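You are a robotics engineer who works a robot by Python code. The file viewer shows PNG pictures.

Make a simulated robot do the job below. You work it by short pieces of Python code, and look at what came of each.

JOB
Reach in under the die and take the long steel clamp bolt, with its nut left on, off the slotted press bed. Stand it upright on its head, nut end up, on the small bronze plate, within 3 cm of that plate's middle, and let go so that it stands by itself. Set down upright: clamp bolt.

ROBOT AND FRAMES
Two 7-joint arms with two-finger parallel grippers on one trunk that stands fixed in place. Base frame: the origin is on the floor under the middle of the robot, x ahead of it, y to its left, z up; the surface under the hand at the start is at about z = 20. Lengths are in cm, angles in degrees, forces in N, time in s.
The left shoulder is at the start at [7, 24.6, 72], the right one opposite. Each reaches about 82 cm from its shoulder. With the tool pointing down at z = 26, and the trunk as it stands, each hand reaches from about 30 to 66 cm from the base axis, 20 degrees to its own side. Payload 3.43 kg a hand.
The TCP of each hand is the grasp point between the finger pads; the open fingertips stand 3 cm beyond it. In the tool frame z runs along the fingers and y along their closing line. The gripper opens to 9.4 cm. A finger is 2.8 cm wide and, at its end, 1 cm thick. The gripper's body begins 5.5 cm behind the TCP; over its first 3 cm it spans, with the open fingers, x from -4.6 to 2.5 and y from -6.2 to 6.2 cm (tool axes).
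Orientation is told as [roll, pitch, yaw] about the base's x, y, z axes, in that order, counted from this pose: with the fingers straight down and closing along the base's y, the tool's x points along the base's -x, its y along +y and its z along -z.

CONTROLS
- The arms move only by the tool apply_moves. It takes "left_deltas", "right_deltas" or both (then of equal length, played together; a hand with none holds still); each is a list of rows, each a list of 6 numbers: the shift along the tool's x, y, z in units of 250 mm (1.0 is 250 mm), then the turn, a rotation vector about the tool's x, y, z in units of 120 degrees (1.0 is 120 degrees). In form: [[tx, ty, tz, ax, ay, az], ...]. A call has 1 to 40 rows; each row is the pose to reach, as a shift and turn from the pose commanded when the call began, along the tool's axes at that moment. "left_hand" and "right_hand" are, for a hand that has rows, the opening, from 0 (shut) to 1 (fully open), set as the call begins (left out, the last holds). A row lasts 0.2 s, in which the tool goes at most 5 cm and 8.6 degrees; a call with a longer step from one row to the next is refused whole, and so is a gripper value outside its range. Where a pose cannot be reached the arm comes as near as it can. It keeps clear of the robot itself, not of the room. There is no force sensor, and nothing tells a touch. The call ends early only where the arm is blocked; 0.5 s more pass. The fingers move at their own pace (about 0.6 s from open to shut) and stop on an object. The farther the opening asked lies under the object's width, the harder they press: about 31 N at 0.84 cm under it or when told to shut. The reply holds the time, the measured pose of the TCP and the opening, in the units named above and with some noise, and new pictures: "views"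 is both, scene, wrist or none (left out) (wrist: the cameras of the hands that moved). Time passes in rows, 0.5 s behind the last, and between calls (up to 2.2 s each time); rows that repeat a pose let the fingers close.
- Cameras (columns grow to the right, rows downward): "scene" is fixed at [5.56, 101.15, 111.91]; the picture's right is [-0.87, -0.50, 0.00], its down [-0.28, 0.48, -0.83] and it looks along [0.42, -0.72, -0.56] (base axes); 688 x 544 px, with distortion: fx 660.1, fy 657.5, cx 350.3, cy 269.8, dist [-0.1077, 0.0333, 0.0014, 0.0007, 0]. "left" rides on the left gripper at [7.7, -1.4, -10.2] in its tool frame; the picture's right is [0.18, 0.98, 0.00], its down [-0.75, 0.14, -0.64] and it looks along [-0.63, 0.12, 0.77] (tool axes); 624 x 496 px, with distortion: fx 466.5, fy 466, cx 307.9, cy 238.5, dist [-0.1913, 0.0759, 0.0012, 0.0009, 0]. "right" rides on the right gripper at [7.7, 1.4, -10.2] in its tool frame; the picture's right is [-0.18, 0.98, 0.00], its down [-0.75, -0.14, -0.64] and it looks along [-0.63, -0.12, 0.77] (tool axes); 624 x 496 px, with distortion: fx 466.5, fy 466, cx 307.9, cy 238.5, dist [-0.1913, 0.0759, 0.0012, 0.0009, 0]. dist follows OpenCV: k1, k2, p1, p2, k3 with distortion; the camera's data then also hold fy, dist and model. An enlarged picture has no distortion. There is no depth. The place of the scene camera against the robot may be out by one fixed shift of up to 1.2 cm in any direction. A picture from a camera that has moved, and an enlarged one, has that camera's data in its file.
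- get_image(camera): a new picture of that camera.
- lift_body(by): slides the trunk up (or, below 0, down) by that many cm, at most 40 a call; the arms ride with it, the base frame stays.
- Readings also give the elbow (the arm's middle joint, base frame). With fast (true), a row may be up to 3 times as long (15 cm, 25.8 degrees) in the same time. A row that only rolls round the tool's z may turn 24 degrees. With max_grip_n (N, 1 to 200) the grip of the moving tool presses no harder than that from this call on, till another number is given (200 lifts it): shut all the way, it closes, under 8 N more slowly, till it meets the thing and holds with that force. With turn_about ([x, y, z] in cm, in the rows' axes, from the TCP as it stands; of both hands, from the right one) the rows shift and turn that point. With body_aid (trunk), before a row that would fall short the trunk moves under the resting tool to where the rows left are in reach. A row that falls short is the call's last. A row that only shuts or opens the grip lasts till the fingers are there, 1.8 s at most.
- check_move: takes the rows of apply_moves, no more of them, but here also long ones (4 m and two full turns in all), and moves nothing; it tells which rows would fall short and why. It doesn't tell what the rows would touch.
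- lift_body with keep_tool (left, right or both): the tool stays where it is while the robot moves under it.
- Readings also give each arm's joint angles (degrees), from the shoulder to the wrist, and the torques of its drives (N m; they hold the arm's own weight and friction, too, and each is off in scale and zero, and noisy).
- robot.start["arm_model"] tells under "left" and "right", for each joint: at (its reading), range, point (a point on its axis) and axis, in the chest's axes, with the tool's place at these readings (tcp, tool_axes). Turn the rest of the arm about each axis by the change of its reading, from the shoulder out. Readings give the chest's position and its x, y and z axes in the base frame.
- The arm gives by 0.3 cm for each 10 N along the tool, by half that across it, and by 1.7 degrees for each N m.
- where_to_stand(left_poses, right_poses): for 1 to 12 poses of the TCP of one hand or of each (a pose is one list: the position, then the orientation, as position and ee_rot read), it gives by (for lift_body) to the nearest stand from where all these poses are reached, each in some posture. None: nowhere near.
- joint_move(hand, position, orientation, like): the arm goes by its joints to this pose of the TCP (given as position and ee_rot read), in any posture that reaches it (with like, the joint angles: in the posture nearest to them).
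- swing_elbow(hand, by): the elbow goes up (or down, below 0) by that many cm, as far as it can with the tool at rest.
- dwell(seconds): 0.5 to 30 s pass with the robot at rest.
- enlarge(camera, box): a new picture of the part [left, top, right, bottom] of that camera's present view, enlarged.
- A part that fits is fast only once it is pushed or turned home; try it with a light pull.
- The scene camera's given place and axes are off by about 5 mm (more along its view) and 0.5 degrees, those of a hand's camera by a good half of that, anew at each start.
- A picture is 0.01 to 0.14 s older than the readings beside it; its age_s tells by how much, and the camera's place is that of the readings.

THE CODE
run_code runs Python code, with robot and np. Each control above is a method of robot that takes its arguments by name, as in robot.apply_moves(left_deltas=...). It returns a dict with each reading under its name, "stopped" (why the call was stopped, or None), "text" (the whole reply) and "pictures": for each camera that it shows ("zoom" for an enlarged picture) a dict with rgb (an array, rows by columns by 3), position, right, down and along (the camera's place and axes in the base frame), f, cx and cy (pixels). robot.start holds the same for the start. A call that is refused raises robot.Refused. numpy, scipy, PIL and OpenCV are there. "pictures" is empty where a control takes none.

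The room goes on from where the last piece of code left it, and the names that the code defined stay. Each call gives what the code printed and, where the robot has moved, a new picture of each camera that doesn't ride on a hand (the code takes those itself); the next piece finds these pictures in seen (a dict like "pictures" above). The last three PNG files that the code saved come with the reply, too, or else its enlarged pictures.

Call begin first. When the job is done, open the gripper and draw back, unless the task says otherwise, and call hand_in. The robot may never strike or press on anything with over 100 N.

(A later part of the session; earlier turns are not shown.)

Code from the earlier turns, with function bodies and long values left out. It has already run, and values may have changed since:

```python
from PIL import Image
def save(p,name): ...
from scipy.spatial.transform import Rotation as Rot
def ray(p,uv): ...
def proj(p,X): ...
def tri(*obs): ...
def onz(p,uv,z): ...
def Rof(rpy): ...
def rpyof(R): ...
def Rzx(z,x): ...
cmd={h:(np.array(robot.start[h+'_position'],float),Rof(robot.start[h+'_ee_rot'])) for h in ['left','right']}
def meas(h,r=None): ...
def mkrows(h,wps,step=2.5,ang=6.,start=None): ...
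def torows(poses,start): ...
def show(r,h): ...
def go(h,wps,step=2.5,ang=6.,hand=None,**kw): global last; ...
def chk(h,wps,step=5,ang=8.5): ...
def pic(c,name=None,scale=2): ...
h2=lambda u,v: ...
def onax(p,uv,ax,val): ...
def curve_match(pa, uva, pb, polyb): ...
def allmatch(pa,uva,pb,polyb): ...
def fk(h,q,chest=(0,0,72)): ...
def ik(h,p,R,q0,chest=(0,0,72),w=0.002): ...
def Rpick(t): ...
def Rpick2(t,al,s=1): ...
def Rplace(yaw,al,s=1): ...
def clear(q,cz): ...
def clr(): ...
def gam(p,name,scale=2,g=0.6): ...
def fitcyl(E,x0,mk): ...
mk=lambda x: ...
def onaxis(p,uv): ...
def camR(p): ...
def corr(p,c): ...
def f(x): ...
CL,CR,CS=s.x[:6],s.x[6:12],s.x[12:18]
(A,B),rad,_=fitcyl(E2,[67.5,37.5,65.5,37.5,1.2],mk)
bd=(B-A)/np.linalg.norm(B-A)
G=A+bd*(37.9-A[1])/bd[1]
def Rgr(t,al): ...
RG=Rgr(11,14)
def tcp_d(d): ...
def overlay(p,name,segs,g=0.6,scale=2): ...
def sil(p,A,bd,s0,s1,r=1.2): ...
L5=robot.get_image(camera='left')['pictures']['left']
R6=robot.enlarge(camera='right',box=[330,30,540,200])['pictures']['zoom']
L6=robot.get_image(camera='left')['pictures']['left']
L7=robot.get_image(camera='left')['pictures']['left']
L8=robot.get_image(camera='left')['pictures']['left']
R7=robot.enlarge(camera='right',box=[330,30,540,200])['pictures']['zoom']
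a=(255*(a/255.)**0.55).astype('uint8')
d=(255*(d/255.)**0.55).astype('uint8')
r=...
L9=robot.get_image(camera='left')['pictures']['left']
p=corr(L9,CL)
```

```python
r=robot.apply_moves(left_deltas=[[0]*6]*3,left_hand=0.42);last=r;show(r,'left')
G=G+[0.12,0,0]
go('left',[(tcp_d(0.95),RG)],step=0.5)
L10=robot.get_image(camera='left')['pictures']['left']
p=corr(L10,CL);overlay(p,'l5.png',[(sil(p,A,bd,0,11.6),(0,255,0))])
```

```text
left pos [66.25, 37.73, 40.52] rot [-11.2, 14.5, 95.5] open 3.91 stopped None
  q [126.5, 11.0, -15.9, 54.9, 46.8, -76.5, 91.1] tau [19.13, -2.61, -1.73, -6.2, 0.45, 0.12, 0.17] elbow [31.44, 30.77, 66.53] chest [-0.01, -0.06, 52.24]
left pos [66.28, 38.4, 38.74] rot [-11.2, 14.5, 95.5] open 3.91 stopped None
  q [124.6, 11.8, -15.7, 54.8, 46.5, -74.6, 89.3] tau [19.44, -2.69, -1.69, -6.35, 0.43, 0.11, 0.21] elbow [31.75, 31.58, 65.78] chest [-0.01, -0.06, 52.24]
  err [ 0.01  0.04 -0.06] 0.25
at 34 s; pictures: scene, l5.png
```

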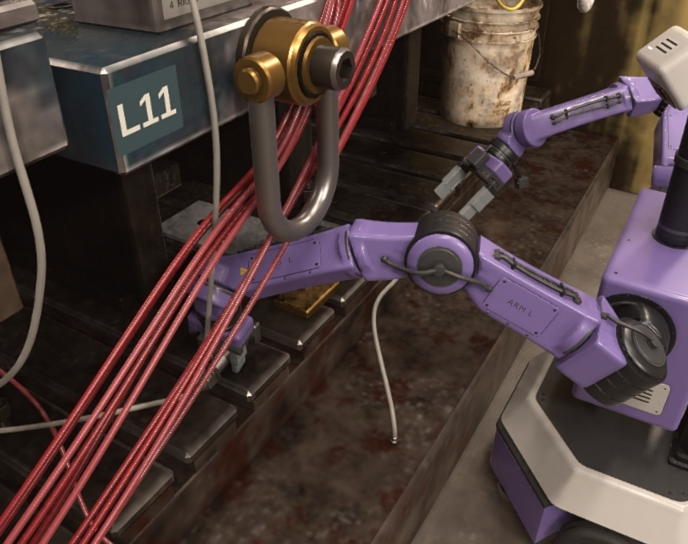

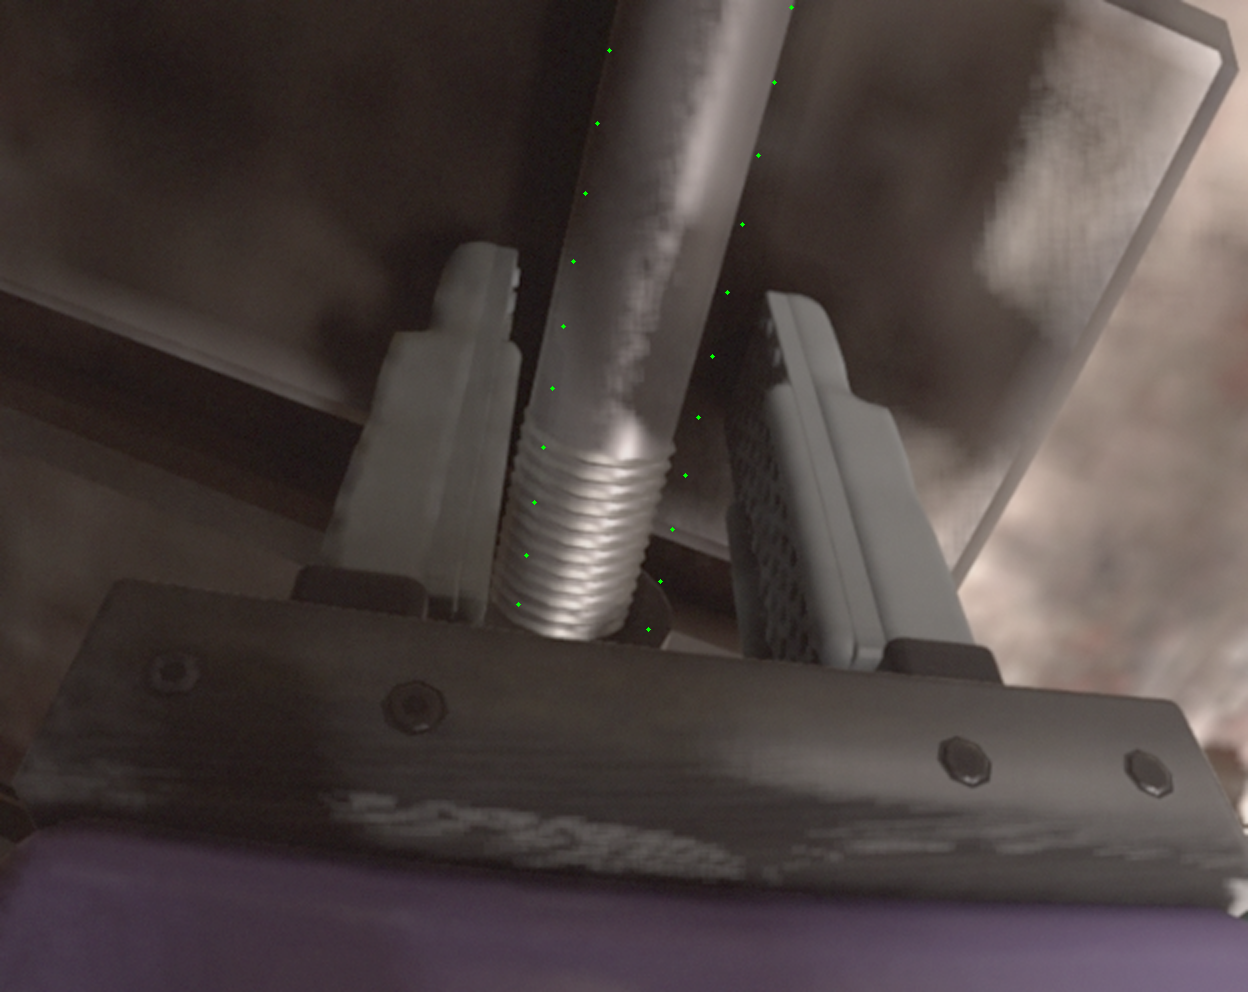

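```python
nx=np.cross(bd,[0,0,1.]);nx/=np.linalg.norm(nx)
B=A+bd*11.6+nx*0.42;A=A-nx*0.06
bd=(B-A)/np.linalg.norm(B-A);A=A-bd*0.45
G=A+bd*6.9;print(G,bd)
RG=Rgr(11,14)
go('left',[(tcp_d(0.9),RG)],step=0.3,ang=1)
r=robot.apply_moves(left_deltas=[[0]*6],left_hand=0.0);last=r;print(r['t'],r['left_opening'],r['left_position'],r['left_joint torques'])
for i in range(5):
    r=robot.dwell(seconds=0.5);last=r;print(r['t'],r['left_opening'],r['left_position'],r['left_joint torques'])
L11=robot.get_image(camera='left')['pictures']['left']
p=corr(L11,CL);overlay(p,'l5.png',[(sil(p,A,bd,0,11.6),(0,255,0))])
gam(robot.enlarge(camera='left',box=[220,90,420,250])['pictures']['zoom'],'z.png',2,0.55)
```

```text
[66.88 37.41 36.86] [-0.1   0.99 -0.01]
left pos [66.41, 37.84, 38.72] rot [-11.1, 14.5, 93.6] open 3.91 stopped None
  q [124.1, 11.8, -15.0, 53.7, 46.4, -75.8, 88.6] tau [19.01, -3.66, -1.24, -6.49, 0.45, -0.04, 0.14] elbow [32.17, 31.36, 65.45] chest [-0.01, -0.06, 52.24]
  err [-0.03 -0.06 -0.13] 0.36
35.9 2.36 [66.4, 37.82, 38.76] [20.68, -3.63, -2.07, -6.63, 0.46, 0.48, 0.18]
36.4 2.36 [66.4, 37.82, 38.76] [20.0, -2.39, -1.97, -7.0, 0.55, 0.43, 0.24]
36.9 2.36 [66.4, 37.82, 38.76] [20.5, -2.41, -1.9, -6.83, 0.51, 0.48, 0.23]
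37.4 2.36 [66.41, 37.82, 38.76] [20.58, -2.73, -1.95, -6.92, 0.52, 0.49, 0.24]
38.0 2.36 [66.41, 37.82, 38.76] [20.53, -2.62, -1.81, -6.8, 0.51, 0.43, 0.22]
38.5 2.36 [66.41, 37.82, 38.76] [20.59, -2.74, -2.01, -6.86, 0.57, 0.5, 0.23]
at 38 s; pictures: scene, l5.png, z.png
```

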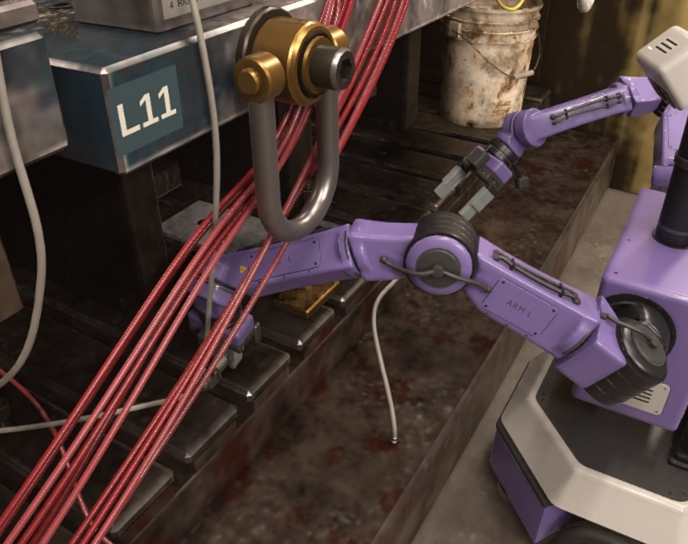

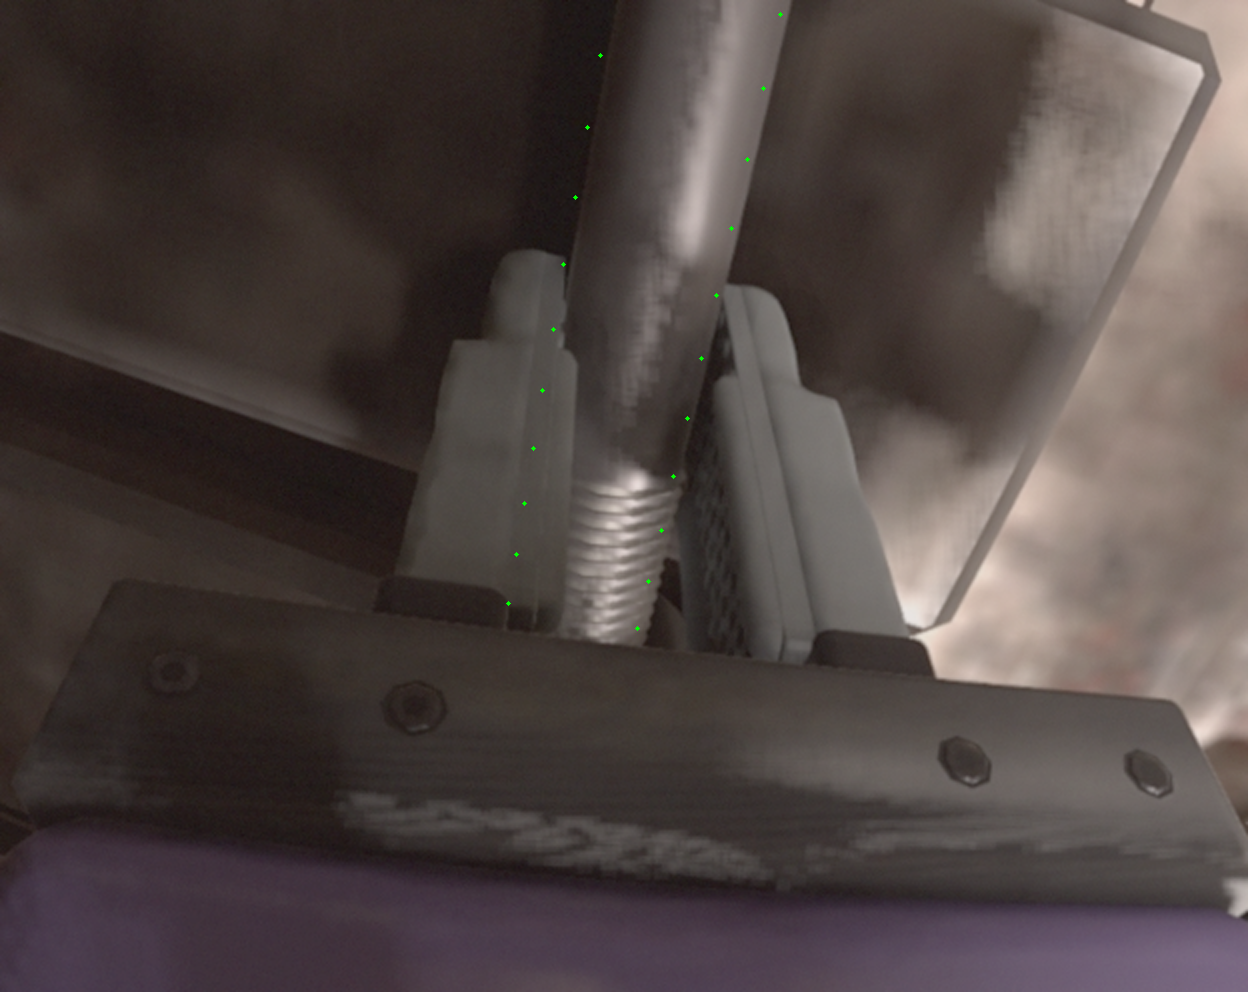

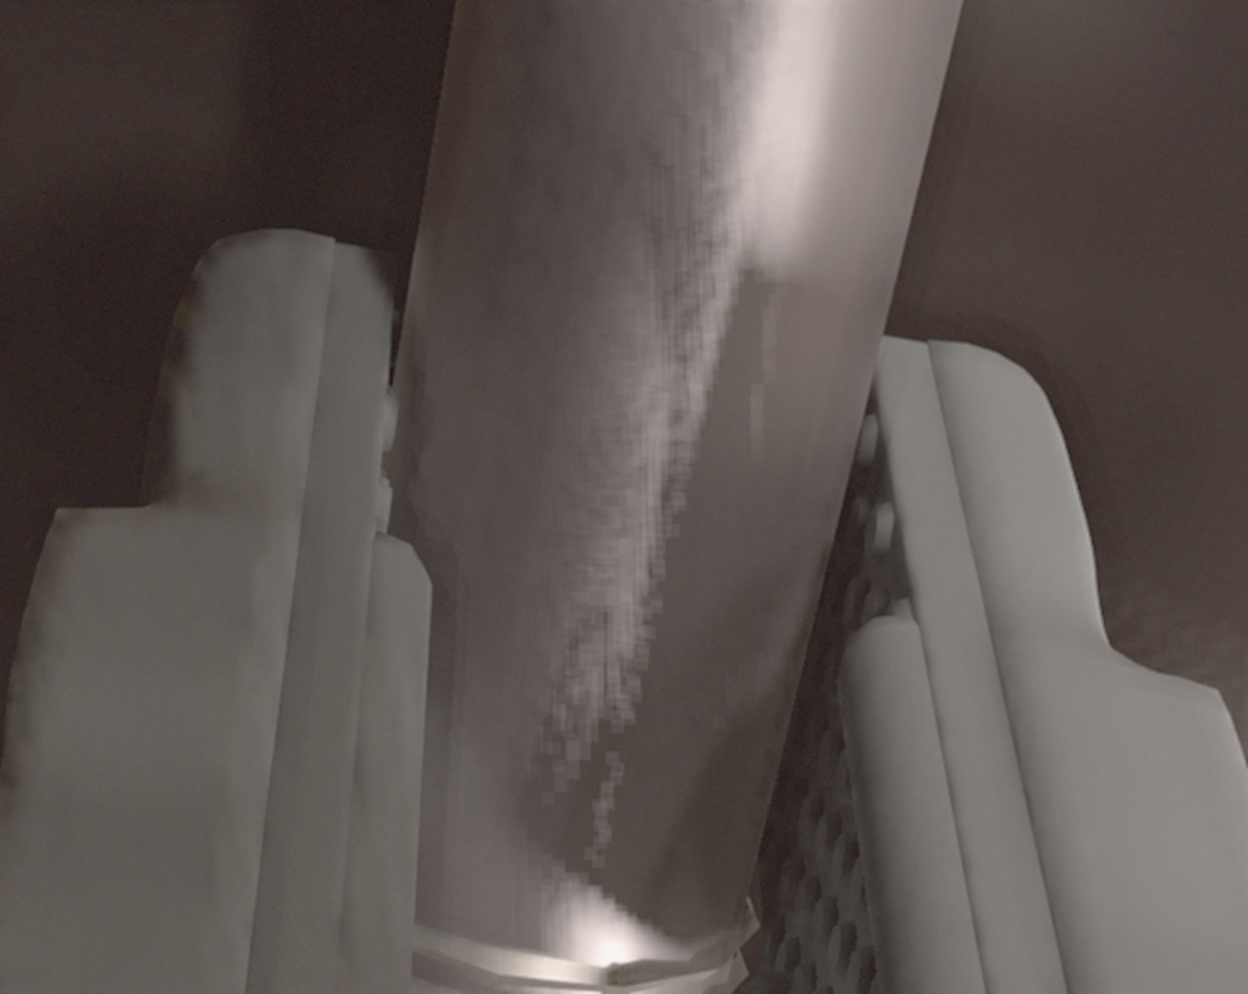

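```python
ims=[L11]
for i in range(3):
    r=go('left',[(cmd['left'][0]+[0,0,0.3],RG)],step=0.1)
    ims.append(robot.get_image(camera='left')['pictures']['left'])
r=robot.dwell(seconds=1.5);last=r;show(r,'left')
ims.append(robot.get_image(camera='left')['pictures']['left'])
def strip(ims,name,box=(0,350,220,440),g=0.55,sc=1.5):
    a=np.concatenate([p['rgb'][box[0]:box[1],box[2]:box[3]] for p in ims],1);a=(255*(a/255.)**g).astype('uint8')
    Image.fromarray(a).resize((int(a.shape[1]*sc),int(a.shape[0]*sc)),Image.LANCZOS).save(name)
strip(ims,'strip1.png')
R8=robot.enlarge(camera='right',box=[330,30,540,200])['pictures']['zoom']
a=np.concatenate([R7['rgb'],R8['rgb']],1);a=(255*(a/255.)**0.6).astype('uint8');Image.fromarray(a).save('c2.png')
```

```text
left pos [66.56, 37.91, 38.9] rot [-11.0, 14.5, 93.6] open 2.36 stopped None
  q [123.9, 11.9, -15.0, 53.2, 46.4, -76.2, 89.0] tau [23.75, -3.11, -1.45, -7.42, 0.91, 0.36, 0.12] elbow [31.93, 31.32, 65.65] chest [0.02, -0.04, 52.23]
  err [ 0.12  0.01 -0.25] 0.42
left pos [66.47, 37.9, 39.13] rot [-11.0, 14.4, 93.8] open 2.36 stopped None
  q [124.3, 11.8, -15.1, 53.4, 46.3, -76.4, 89.1] tau [24.76, -2.79, -1.54, -7.94, 1.03, 0.31, 0.23] elbow [31.93, 31.55, 65.44] chest [0.03, -0.04, 52.24]
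  err [ 0.03  0.   -0.32] 0.57
left pos [66.55, 37.71, 39.72] rot [-11.0, 14.4, 93.8] open 2.36 stopped None
  q [124.8, 11.7, -15.0, 53.2, 46.3, -77.1, 89.8] tau [24.56, -4.22, -1.66, -7.76, 1.03, 0.33, 0.24] elbow [31.59, 31.13, 65.91] chest [0.03, -0.04, 52.24]
  err [ 0.11 -0.19 -0.03] 0.57
left pos [66.55, 37.71, 39.72] rot [-11.0, 14.4, 93.8] open 2.36 stopped None
  q [124.8, 11.7, -15.0, 53.2, 46.3, -77.1, 89.8] tau [24.33, -3.6, -1.33, -8.19, 1.06, 0.41, 0.2] elbow [31.59, 31.13, 65.91] chest [0.03, -0.04, 52.24]
at 43 s; pictures: scene, strip1.png, c2.png
```

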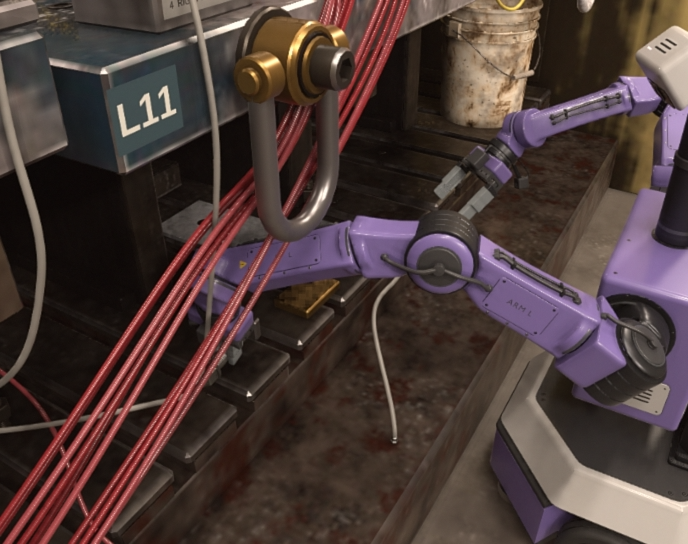

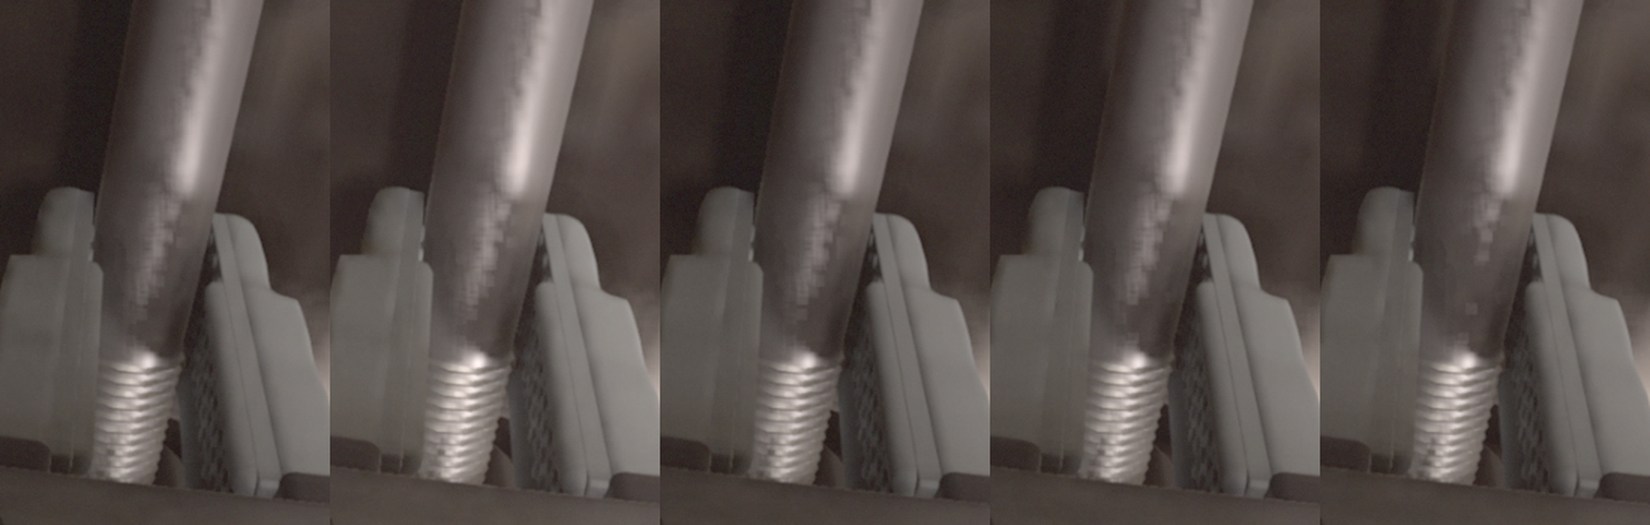

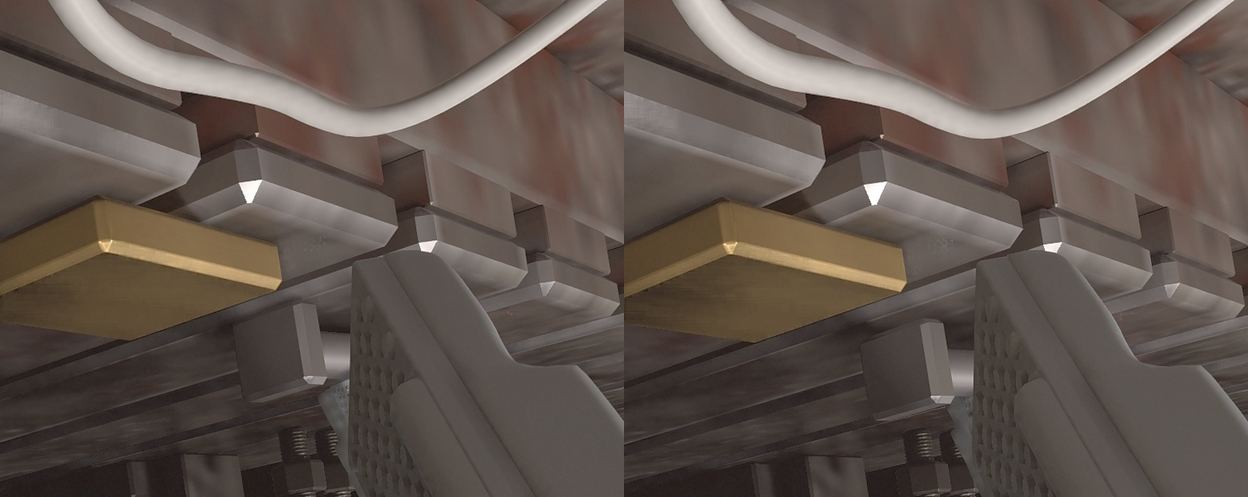

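```python
pg=np.array([66.41,37.82,38.76]);Rg=Rof([-11.1,14.5,93.6])
bT=Rg.T@bd;bT[1]=0;bT/=np.linalg.norm(bT)      # bolt axis in tool frame (to the nut)
HT=Rg.T@(A-1.35*bd+[0,0,0.15]-pg);print('head bottom in tool',HT,bT);HT[1]=0
e1=Rg.T@np.cross(bd,[0,0,1.]);e1-=bT*(e1@bT);e1/=np.linalg.norm(e1);e2=np.cross(bT,e1)
boltP=np.array([HT+s*bT+a*w*e1+b*w*e2 for s,w in [(0,2.2),(1.5,2.2),(13,2.1),(16,1.8),(17,1.2)] for a in(-1,1) for b in(-1,1)])
cp=np.array([7.7,-1.4,-10.2]);cr=np.array([.18,.98,0]);cd=np.array([-.75,.14,-.64]);ca=np.array([-.63,.12,.77])
camP=np.array([cp+a*2.4*cr+b*2.4*cd+c*ca for a in(-1,1) for b in(-1,1) for c in(0.3,-3)])
bodyP=np.array([[x,y,z] for x in(-4.6,2.5) for y in(-6.2,6.2) for z in(-5.5,-8.5)])
wire=np.array([[46.1,-13.5,30.4],[50.8,-9.2,34.2],[54,-5,35.3],[53.5,4.7,35.5],[52.7,9.2,36.5],[50.3,15,36.2],[48.4,17.2,32.4],[45.3,20.5,29.7],[42,24,26]])
WP=np.concatenate([np.linspace(wire[i],wire[i+1],8) for i in range(len(wire)-1)])
def floorz(P):
    z=np.where(P[:,0]>58.3,35.1,20.5)
    return np.where((P[:,0]>60.8)&(P[:,0]<70.5)&(P[:,1]>7.2)&(P[:,1]<21.2),37.3,z)
def Rup(yaw):
    a=np.array([np.cos(np.radians(yaw)),np.sin(np.radians(yaw)),0]);u=np.array([0,0,1.])
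    zT=np.array([0,0,1.]);aT=zT-bT*(zT@bT);aT/=np.linalg.norm(aT)
    return np.stack([a,u,np.cross(a,u)],1)@np.stack([aT,bT,np.cross(aT,bT)],1).T
RU=Rup(-35)
def sl(Ra,Rb,t): return Ra@Rot.from_rotvec(Rot.from_matrix(Ra.T@Rb).as_rotvec()*t).as_matrix()
print(np.degrees(Rot.from_matrix(RG.T@RU).magnitude()))
Rmid=Rgr(30,14)
path=[];q=np.array(last['left_joint angles'])
seq=[(RG,[66.44,37.9])]+[(sl(RG,Rmid,t),[66.44,37.9-1.5*t]) for t in (0.5,1)]+[(sl(Rmid,RU,t),[66.44-1.5*t,36.4-4*t]) for t in np.linspace(0,1,11)[1:]]
for R,xy in seq:
    p=np.array([xy[0],xy[1],0.])
    zb=max(floorz(boltP@R.T+p)+1.2-(boltP@R.T)[:,2]);zo=max(floorz(np.r_[camP,bodyP]@R.T+p)+1.5-(np.r_[camP,bodyP]@R.T)[:,2])
    p[2]=max(zb,zo);path.append((p,R));q,e=ik('left',p,R,q,(0,0,52.2))
    C=camP@R.T+p
    print(p,round(zb,1),round(zo,1),'head',R@HT+p,'cam',C.mean(0).round(0),'wire',np.linalg.norm(C[:,None]-WP[None],axis=2).min().round(1),q.round(0),round(e,2),'hose',round(clear(q,52.2),1))
PC=np.array([65.65,14.15])
pA=path[-1][0]+[0,0,2.3];pB=np.r_[PC-(RU@HT)[:2],pA[2]]
for p in [pA,pB,pB-[0,0,1.5]]:
    q,e=ik('left',p,RU,q,(0,0,52.2));C=camP@RU.T+p;print(p,'cam',C.min(0),C.max(0),np.linalg.norm(C[:,None]-WP[None],axis=2).min().round(1),q.round(0))
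chk('left',path[1:]+[(pA,RU),(pB,RU),(pB-[0,0,1.5],RU)],step=6,ang=20)
```

```text
head bottom in tool [ 8.   -0.06  3.85] [-0.97  0.   -0.24]
138.91149976053396
[66.44 37.9  40.25] 40.2 33.7 head [67.69 29.27 38.6 ] cam [66. 32. 53.] wire 25.4 [125.  12. -15.  53.  46. -77.  90.] 0.0 hose 10.9
[66.44 37.15 40.48] 40.5 34.9 head [67.98 28.55 38.92] cam [64. 31. 53.] wire 23.8 [133.  11. -15.  67.  46. -60.  76.] 0.0 hose 10.8
[66.44 36.4  40.6 ] 40.6 36.1 head [68.25 27.83 39.16] cam [62. 30. 53.] wire 22.0 [138.  12. -13.  78.  46. -43.  62.] 0.0 hose 11.3
[66.29 36.   41.59] 41.6 36.4 head [67.18 27.49 39.24] cam [60. 29. 52.] wire 20.1 [142.  14. -10.  84.  42. -33.  47.] 0.0 hose 11.5
[66.14 35.6  42.6 ] 42.6 36.4 head [66.26 27.38 39.26] cam [57. 29. 51.] wire 18.2 [146.  18.  -6.  89.  37. -24.  32.] 0.0 hose 11.7
[65.99 35.2  43.54] 43.5 36.3 head [65.51 27.49 39.16] cam [55. 29. 50.] wire 16.9 [149.  25.  -2.  93.  29. -15.  18.] 0.0 hose 12.0
[65.84 34.8  44.35] 44.3 35.9 head [64.98 27.8  38.96] cam [54. 29. 49.] wire 16.2 [150.  32.   3.  96.  20.  -7.   6.] 0.0 hose 12.5
[65.69 34.4  44.99] 45.0 39.1 head [64.67 28.26 38.66] cam [52. 30. 47.] wire 16.3 [151.  40.   7.  98.  10.  -3.  -5.] 0.0 hose 13.2
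[65.54 34.   45.44] 45.4 39.4 head [64.6  28.85 38.27] cam [52. 31. 46.] wire 15.8 [149.  49.  12. 100.  -0.  -0. -15.] 0.0 hose 14.0
[65.39 33.6  45.67] 45.7 39.4 head [64.76 29.5  37.82] cam [51. 33. 44.] wire 16.1 [146.  57.  19. 100.  -9.  -1. -25.] 0.0 hose 14.8
[65.24 33.2  45.67] 45.7 39.1 head [65.13 30.17 37.33] cam [52. 35. 42.] wire 16.4 [138.  65.  30.  99. -16.  -5. -36.] 0.0 hose 15.6
[65.09 32.8  45.44] 45.4 38.5 head [65.7  30.81 36.81] cam [52. 37. 41.] wire 17.1 [125.  71.  46.  98. -16. -11. -51.] 0.0 hose 16.2
[64.94 32.4  44.99] 45.0 37.7 head [66.42 31.36 36.3 ] cam [53. 39. 39.] wire 18.5 [111.  73.  61.  95.  -8. -18. -70.] 0.0 hose 16.6
[64.94 32.4  47.29] cam [50.16 35.   38.46] [56.69 42.11 44.93] 19.6 [118.  72.  56.  95. -12. -19. -64.]
[64.17 15.19 47.29] cam [49.38 17.79 38.46] [55.92 24.9  44.93] 5.2 [124.  53.  49. 107.  -9.  12. -69.]
[64.17 15.19 45.79] cam [49.38 17.79 36.96] [55.92 24.9  43.43] 4.5 [120.  53.  51. 107. -11.  12. -69.]
every row is in reach
at 43 s; pictures: scene
```

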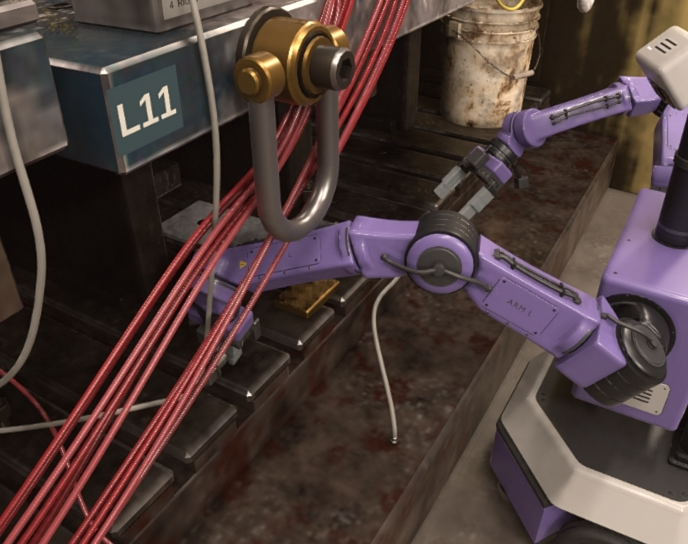

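```python
def lp(): return robot.get_image(camera='left')['pictures']['left']
ims=[lp()]
go('left',path[0:3],step=0.3,ang=1.5);clr();ims.append(lp())
if abs(last['left_opening']-2.36)<0.06:
    go('left',path[3:6],step=0.4,ang=2);clr();ims.append(lp())
strip(ims,'strip2.png')
R9=pic('right','r9.png')
```

```text
left pos [66.46, 36.31, 40.65] rot [-30.7, 12.9, 89.0] open 2.36 stopped None
  q [138.3, 11.7, -12.9, 78.0, 45.8, -43.4, 62.6] tau [21.55, -4.45, 0.12, -8.2, 1.11, 0.77, 0.28] elbow [28.03, 31.29, 71.2] chest [0.03, -0.04, 52.24]
  err [ 0.02 -0.09  0.05] 0.17
hose clearance (axis) 11.3
left pos [65.98, 35.07, 43.53] rot [-46.4, -13.0, 65.6] open 2.36 stopped None
  q [149.2, 22.9, -3.0, 93.1, 34.8, -15.3, 14.5] tau [20.32, -6.06, 5.72, -7.93, 0.49, 1.06, 0.2] elbow [23.01, 35.93, 73.0] chest [0.01, -0.09, 51.91]
  err [-0.01 -0.13 -0.01] 0.34
hose clearance (axis) 12.2
at 52 s; pictures: scene, strip2.png, r9.png
```

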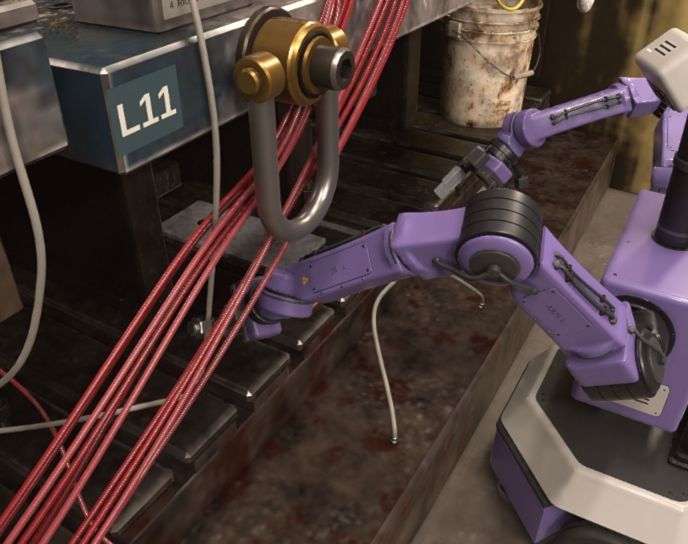

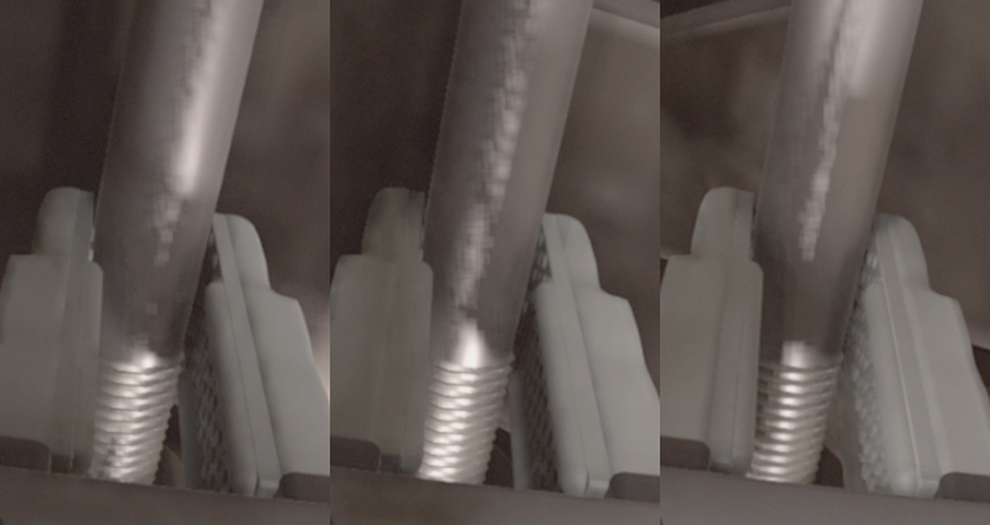

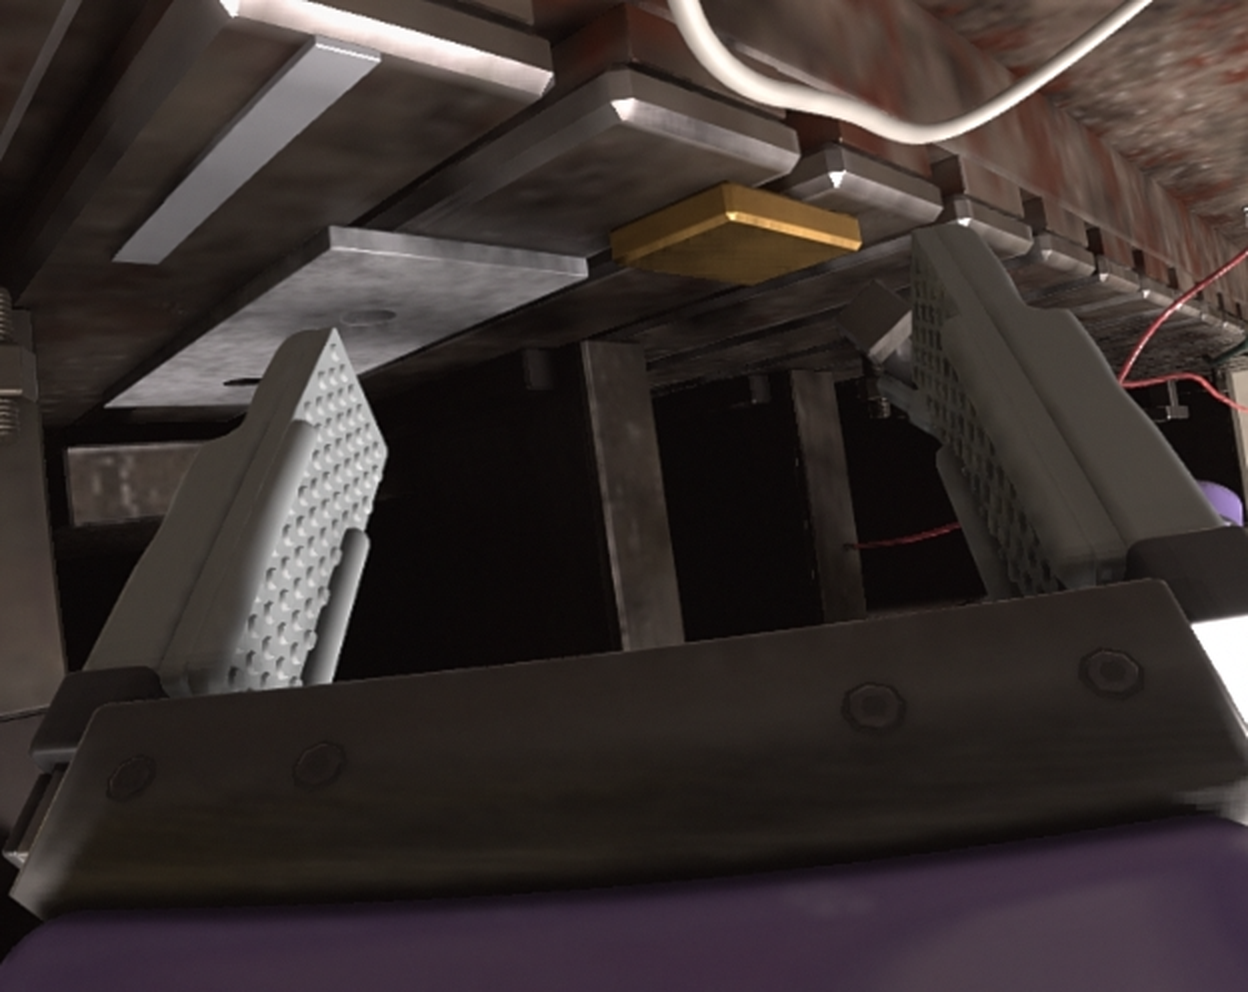

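```python
ims=[lp()]
rr=chk('left',path[6:]+[(pA,RU),(pB,RU),(pB-[0,0,1.5],RU)],step=6,ang=8)
if 'short' not in rr['text']:
    go('left',path[6:10],step=0.4,ang=2);clr();ims.append(lp())
    if abs(last['left_opening']-2.36)<0.06 and not last['stopped']:
        go('left',path[10:],step=0.4,ang=2);clr();ims.append(lp())
strip(ims,'strip3.png')
R9=pic('right','r9.png')
```

```text
every row is in reach
left pos [65.3, 33.52, 45.58] rot [-50.3, -52.6, 35.5] open 2.36 stopped None
  q [147.1, 56.3, 18.1, 100.3, -2.3, -1.3, -31.1] tau [17.53, -10.26, 15.72, -4.57, 0.08, 1.0, 0.21] elbow [18.5, 48.16, 64.33] chest [0.01, -0.08, 51.91]
  err [-0.09 -0.08 -0.09] 0.21
hose clearance (axis) 14.8
left pos [64.94, 32.36, 45.01] rot [-0.6, -76.2, -34.4] open 2.36 stopped None
  q [111.8, 73.0, 60.4, 95.1, -9.5, -17.8, -68.9] tau [17.3, -3.99, 18.79, -1.74, 1.06, 0.8, 0.12] elbow [17.65, 51.89, 54.3] chest [0.01, -0.09, 51.91]
  err [ 0.   -0.04  0.02] 0.19
hose clearance (axis) 16.6
at 63 s; pictures: scene, strip3.png, r9.png
```

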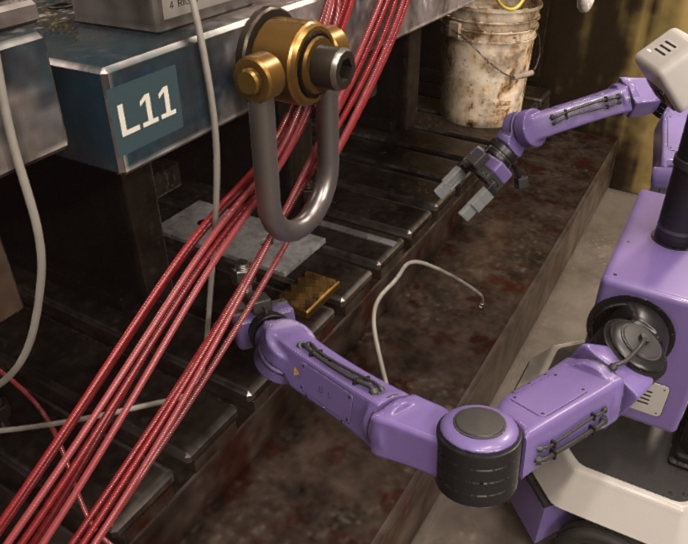

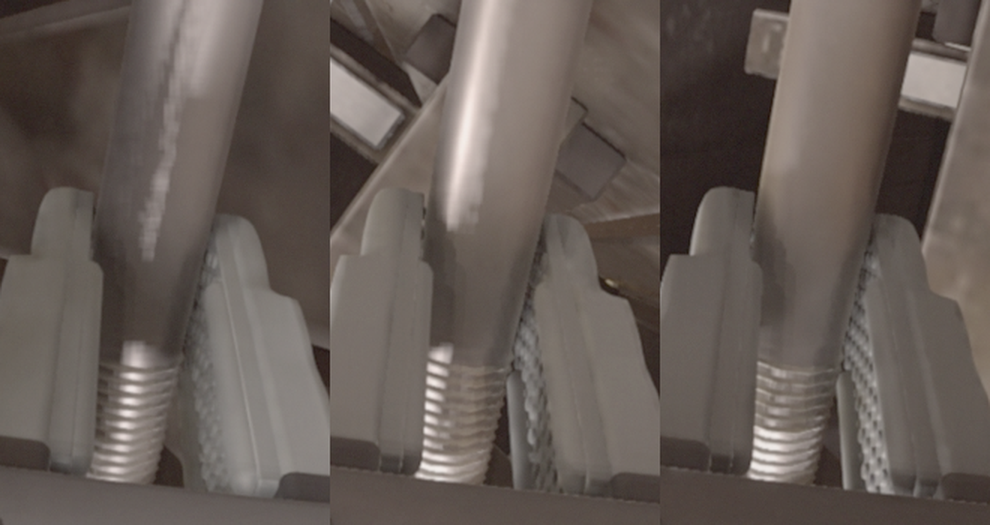

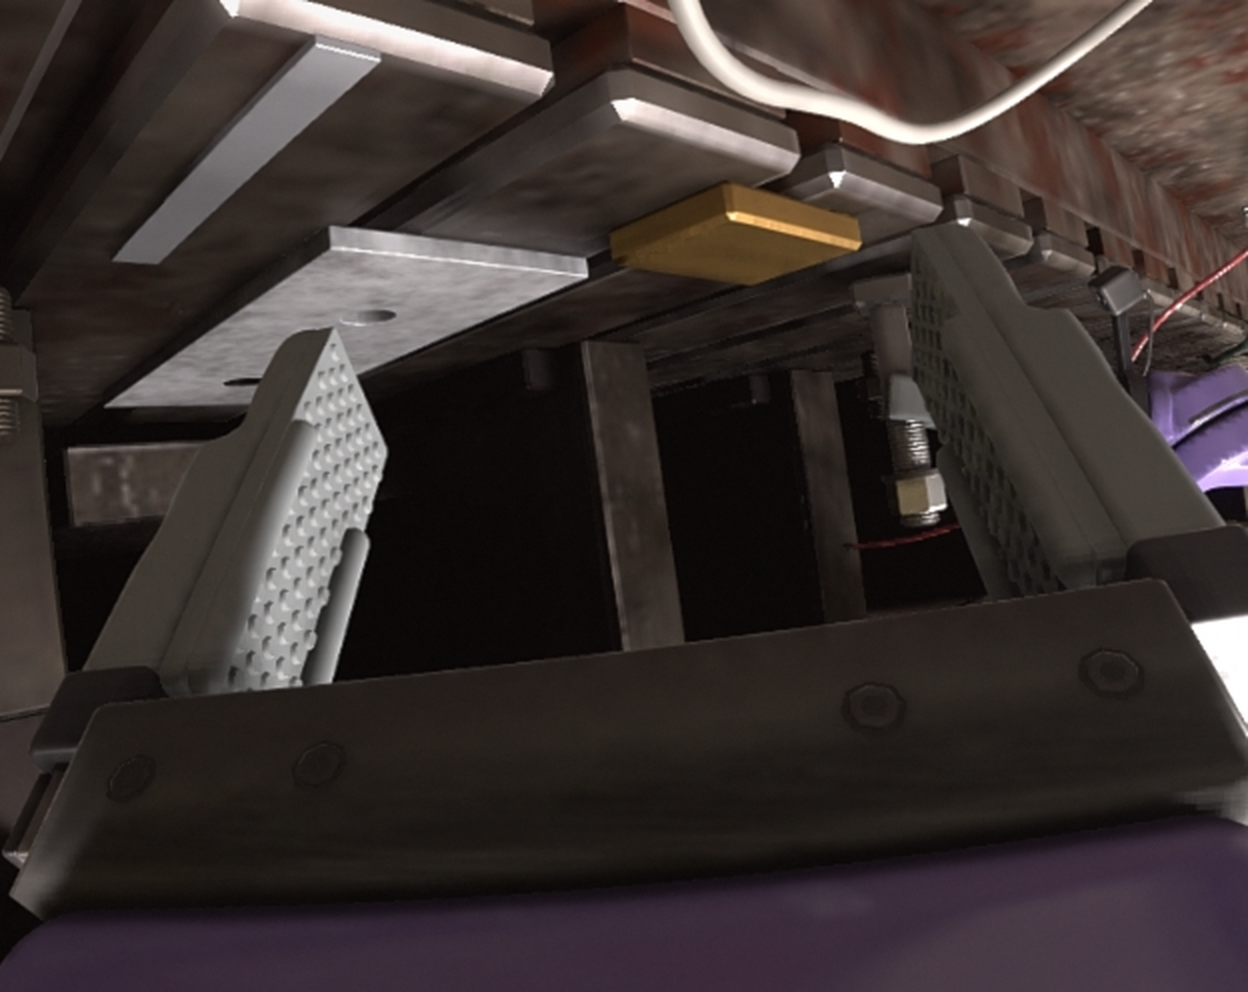

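```python
pA=pA+[0,0,0.3];pB=pB+[0,0,0.3]
go('left',[(pA,RU),(pB,RU)],step=0.6);clr()
strip([ims[-1],lp()],'strip4.png')
ZR=robot.enlarge(camera='right',box=[270,80,480,330])['pictures']['zoom'];gam(ZR,'zr.png',2,0.65)
ZS=robot.enlarge(camera='scene',box=[240,200,380,330])['pictures']['zoom'];gam(ZS,'zs.png',2,0.75)
```

```text
left pos [64.16, 15.13, 47.52] rot [-0.9, -76.1, -34.1] open 2.36 stopped None
  q [127.7, 50.6, 44.6, 106.8, -17.0, 11.6, -57.3] tau [18.85, -2.7, 16.94, -4.32, -0.48, 1.46, 0.19] elbow [24.06, 45.39, 62.58] chest [0.01, -0.1, 51.91]
  err [-0.01 -0.06 -0.07] 0.22
hose clearance (axis) 18.7
at 70 s; pictures: scene, strip4.png, zr.png, zs.png
```

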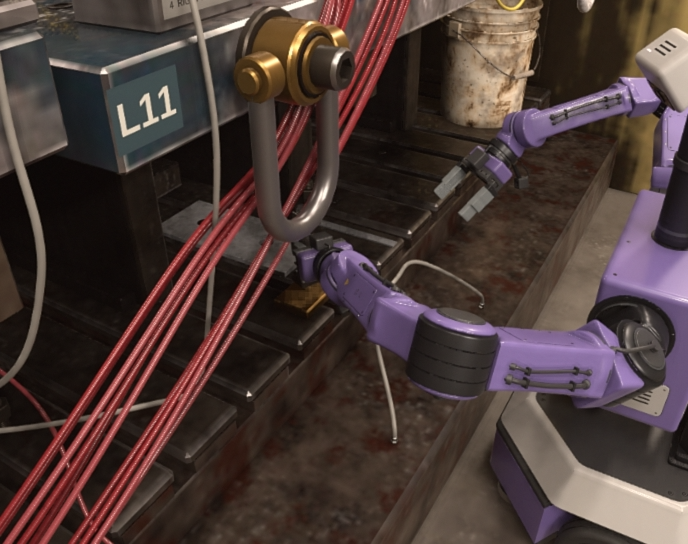

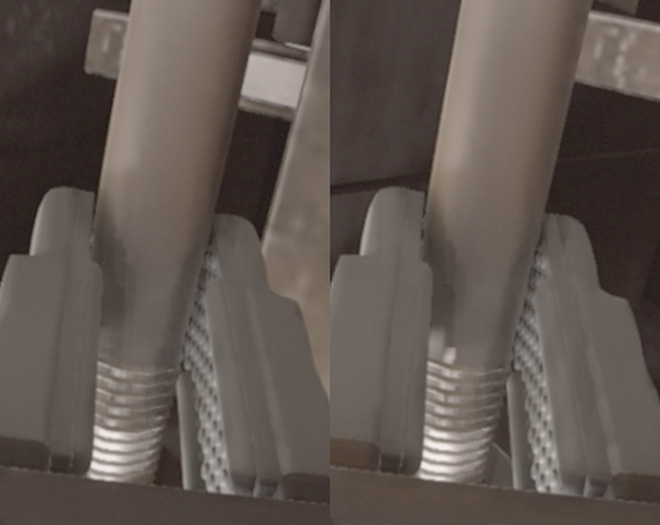

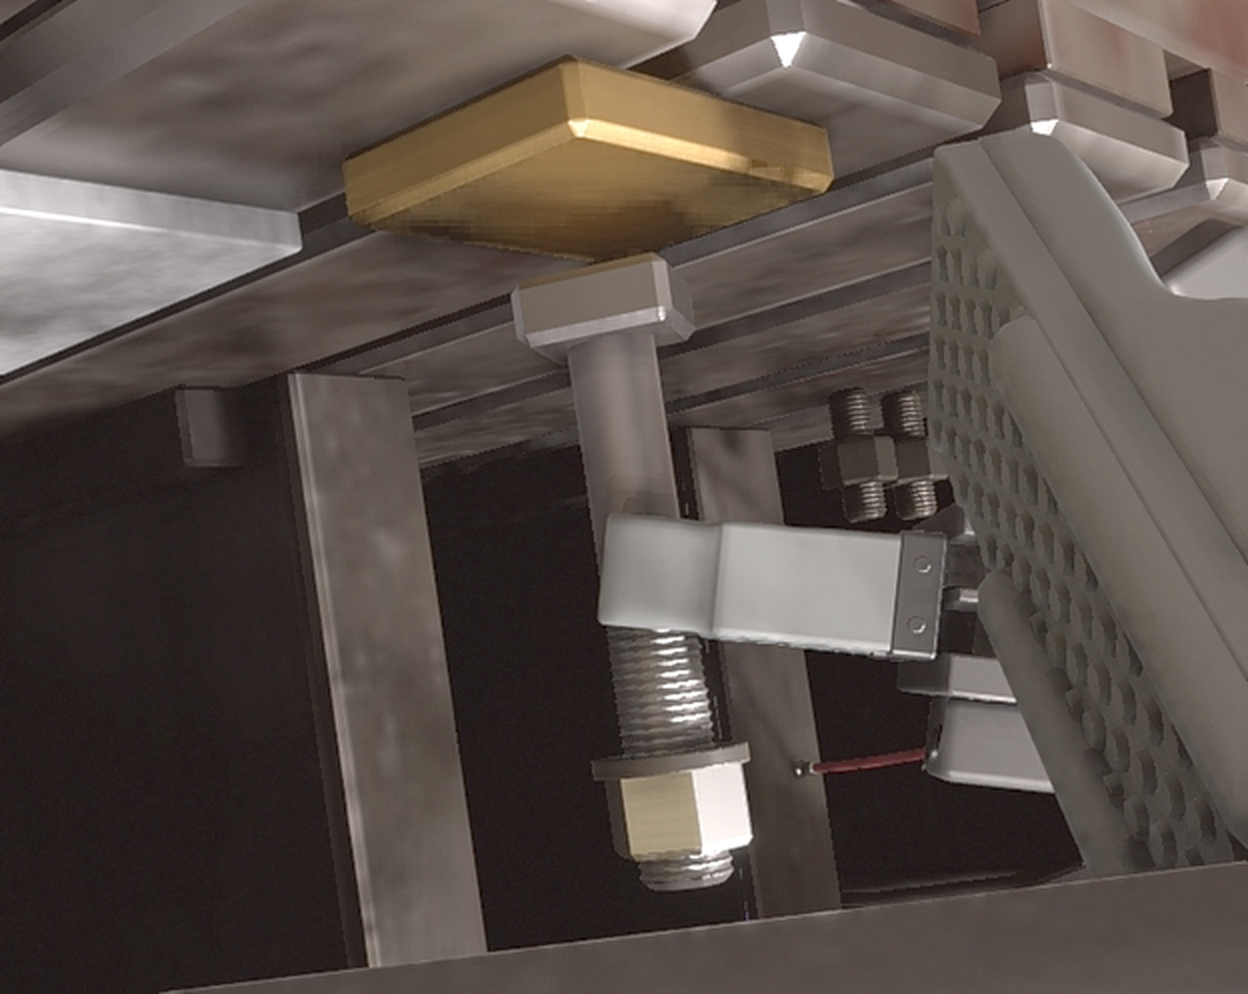

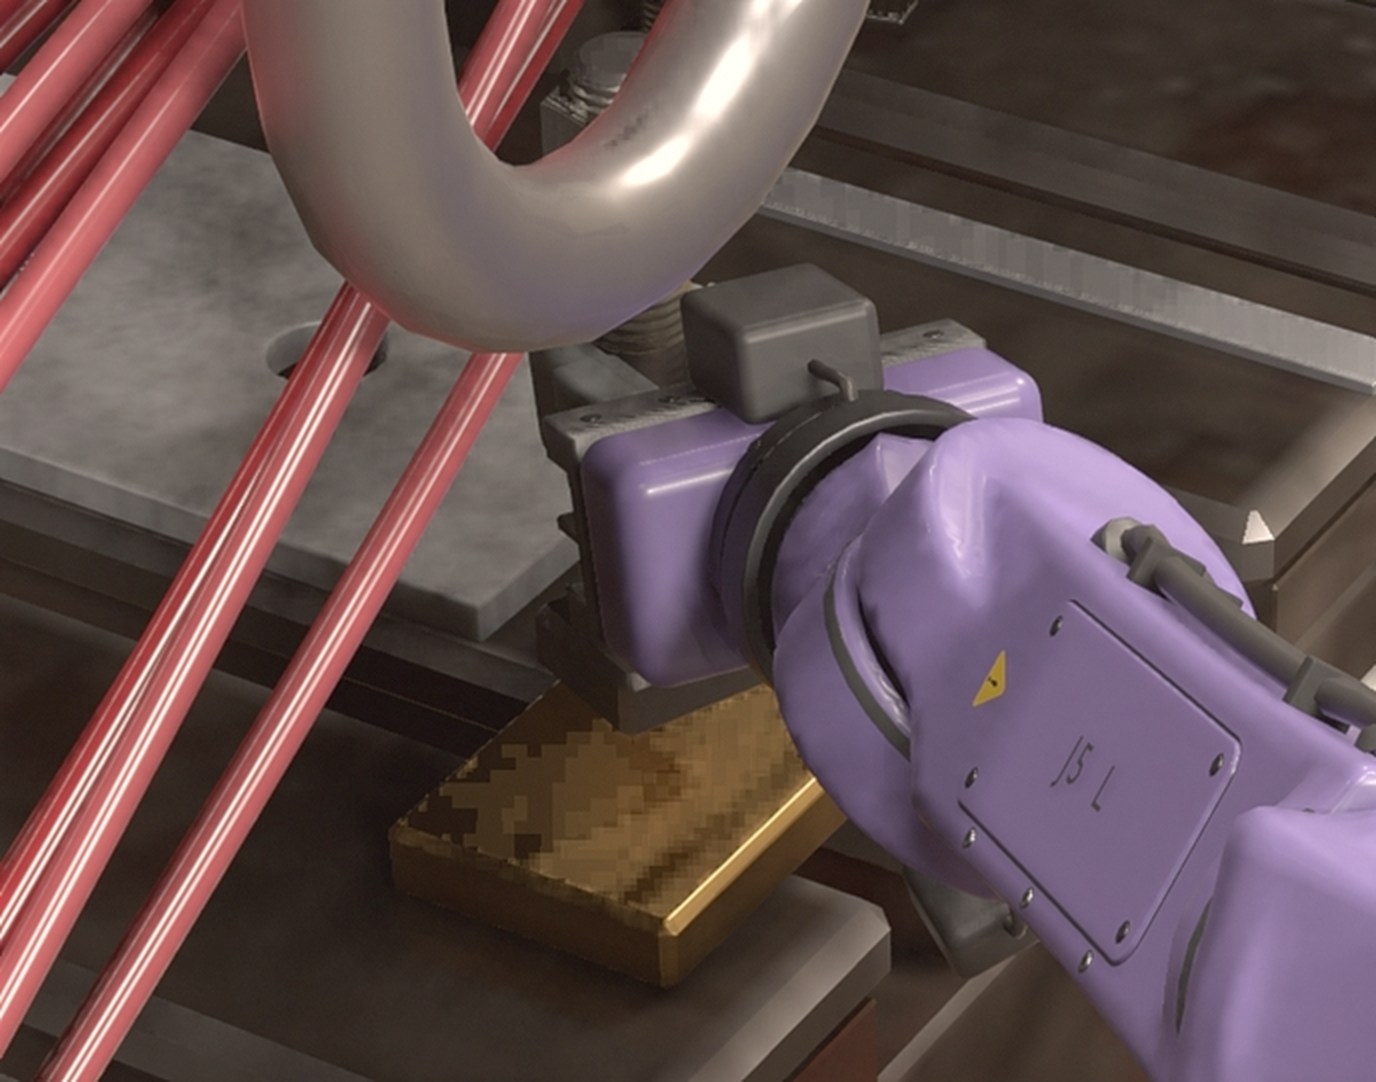

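```python
def lean(p,u1,u2):
    n=np.cross(ray(p,u1)[1],ray(p,u2)[1]);n/=np.linalg.norm(n);return np.degrees(np.arcsin(n[2])),n
print('bolt',lean(ZR,h2(613,352),h2(668,745)),lean(ZR,h2(613,352),h2(686,875)))
print('block edges',lean(ZR,h2(289,378),h2(364,965))[0],lean(ZR,h2(405,380),h2(487,950))[0],lean(ZR,h2(772,432),h2(840,905))[0])
zr=corr(ZR,CR);zs=corr(ZS,CS)
hz=lambda u,v:(u/2-0.25,v/2-0.25)
for a,b,n in [(ZR,ZS,'raw'),(zr,zs,'cal')]:
    print(n,'tip',tri((a,h2(687,876)),(b,hz(612,58))))
    print(n,'plate FL',tri((a,h2(606,263)),(b,hz(398,826))),'NL',tri((a,h2(822,192)),(b,hz(668,921))))
pm,Rm=meas('left');print('model head',pm+Rm@HT,'tip',pm+Rm@(HT+17*bT),Rm@bT)
for z in [36.5,37,37.4]:
    C=np.array([onz(zr,h2(*u),z) for u in [(581,137),(822,192),(606,263),(358,226)]]);print(z,C.round(1).tolist(),C.mean(0))
H=pm+Rm@HT
overlay(zr,'zr.png',[(sil(zr,H,Rm@bT,0,17),(0,255,0)),(boltP[:8]@Rm.T+pm,(255,0,0))],g=0.65)
```

```text
bolt (np.float64(-0.33970732484723704), array([ 0.82, -0.58, -0.01])) (np.float64(-0.3600613529156225), array([ 0.82, -0.58, -0.01]))
block edges -0.5459173226083466 0.18307944496830644 -0.33678790047940677
raw tip (array([66.06, 14.57, 55.34]), array([0.16, 0.16]))
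raw plate FL (array([69.45, 20.02, 36.93]), array([0.3, 0.3])) NL (array([61.94, 20.09, 37.03]), array([0.28, 0.28]))
cal tip (array([66.21, 14.41, 55.13]), array([0.1, 0.1]))
cal plate FL (array([69.58, 19.71, 36.44]), array([0.03, 0.03])) NL (array([61.98, 19.74, 36.55]), array([0.07, 0.07]))
model head [65.63 14.06 38.83] tip [65.66 14.12 55.83] [0. 0. 1.]
36.5 [[61.9, 8.4, 36.5], [61.9, 19.8, 36.5], [69.4, 19.4, 36.5], [69.2, 8.2, 36.5]] [65.6  13.95 36.5 ]
37 [[60.9, 7.1, 37.0], [61.0, 18.0, 37.0], [68.1, 17.7, 37.0], [68.0, 6.9, 37.0]] [64.52 12.4  37.  ]
37.4 [[60.2, 6.0, 37.4], [60.2, 16.6, 37.4], [67.1, 16.2, 37.4], [67.0, 5.8, 37.4]] [63.65 11.17 37.4 ]
at 70 s; pictures: zr.png
```

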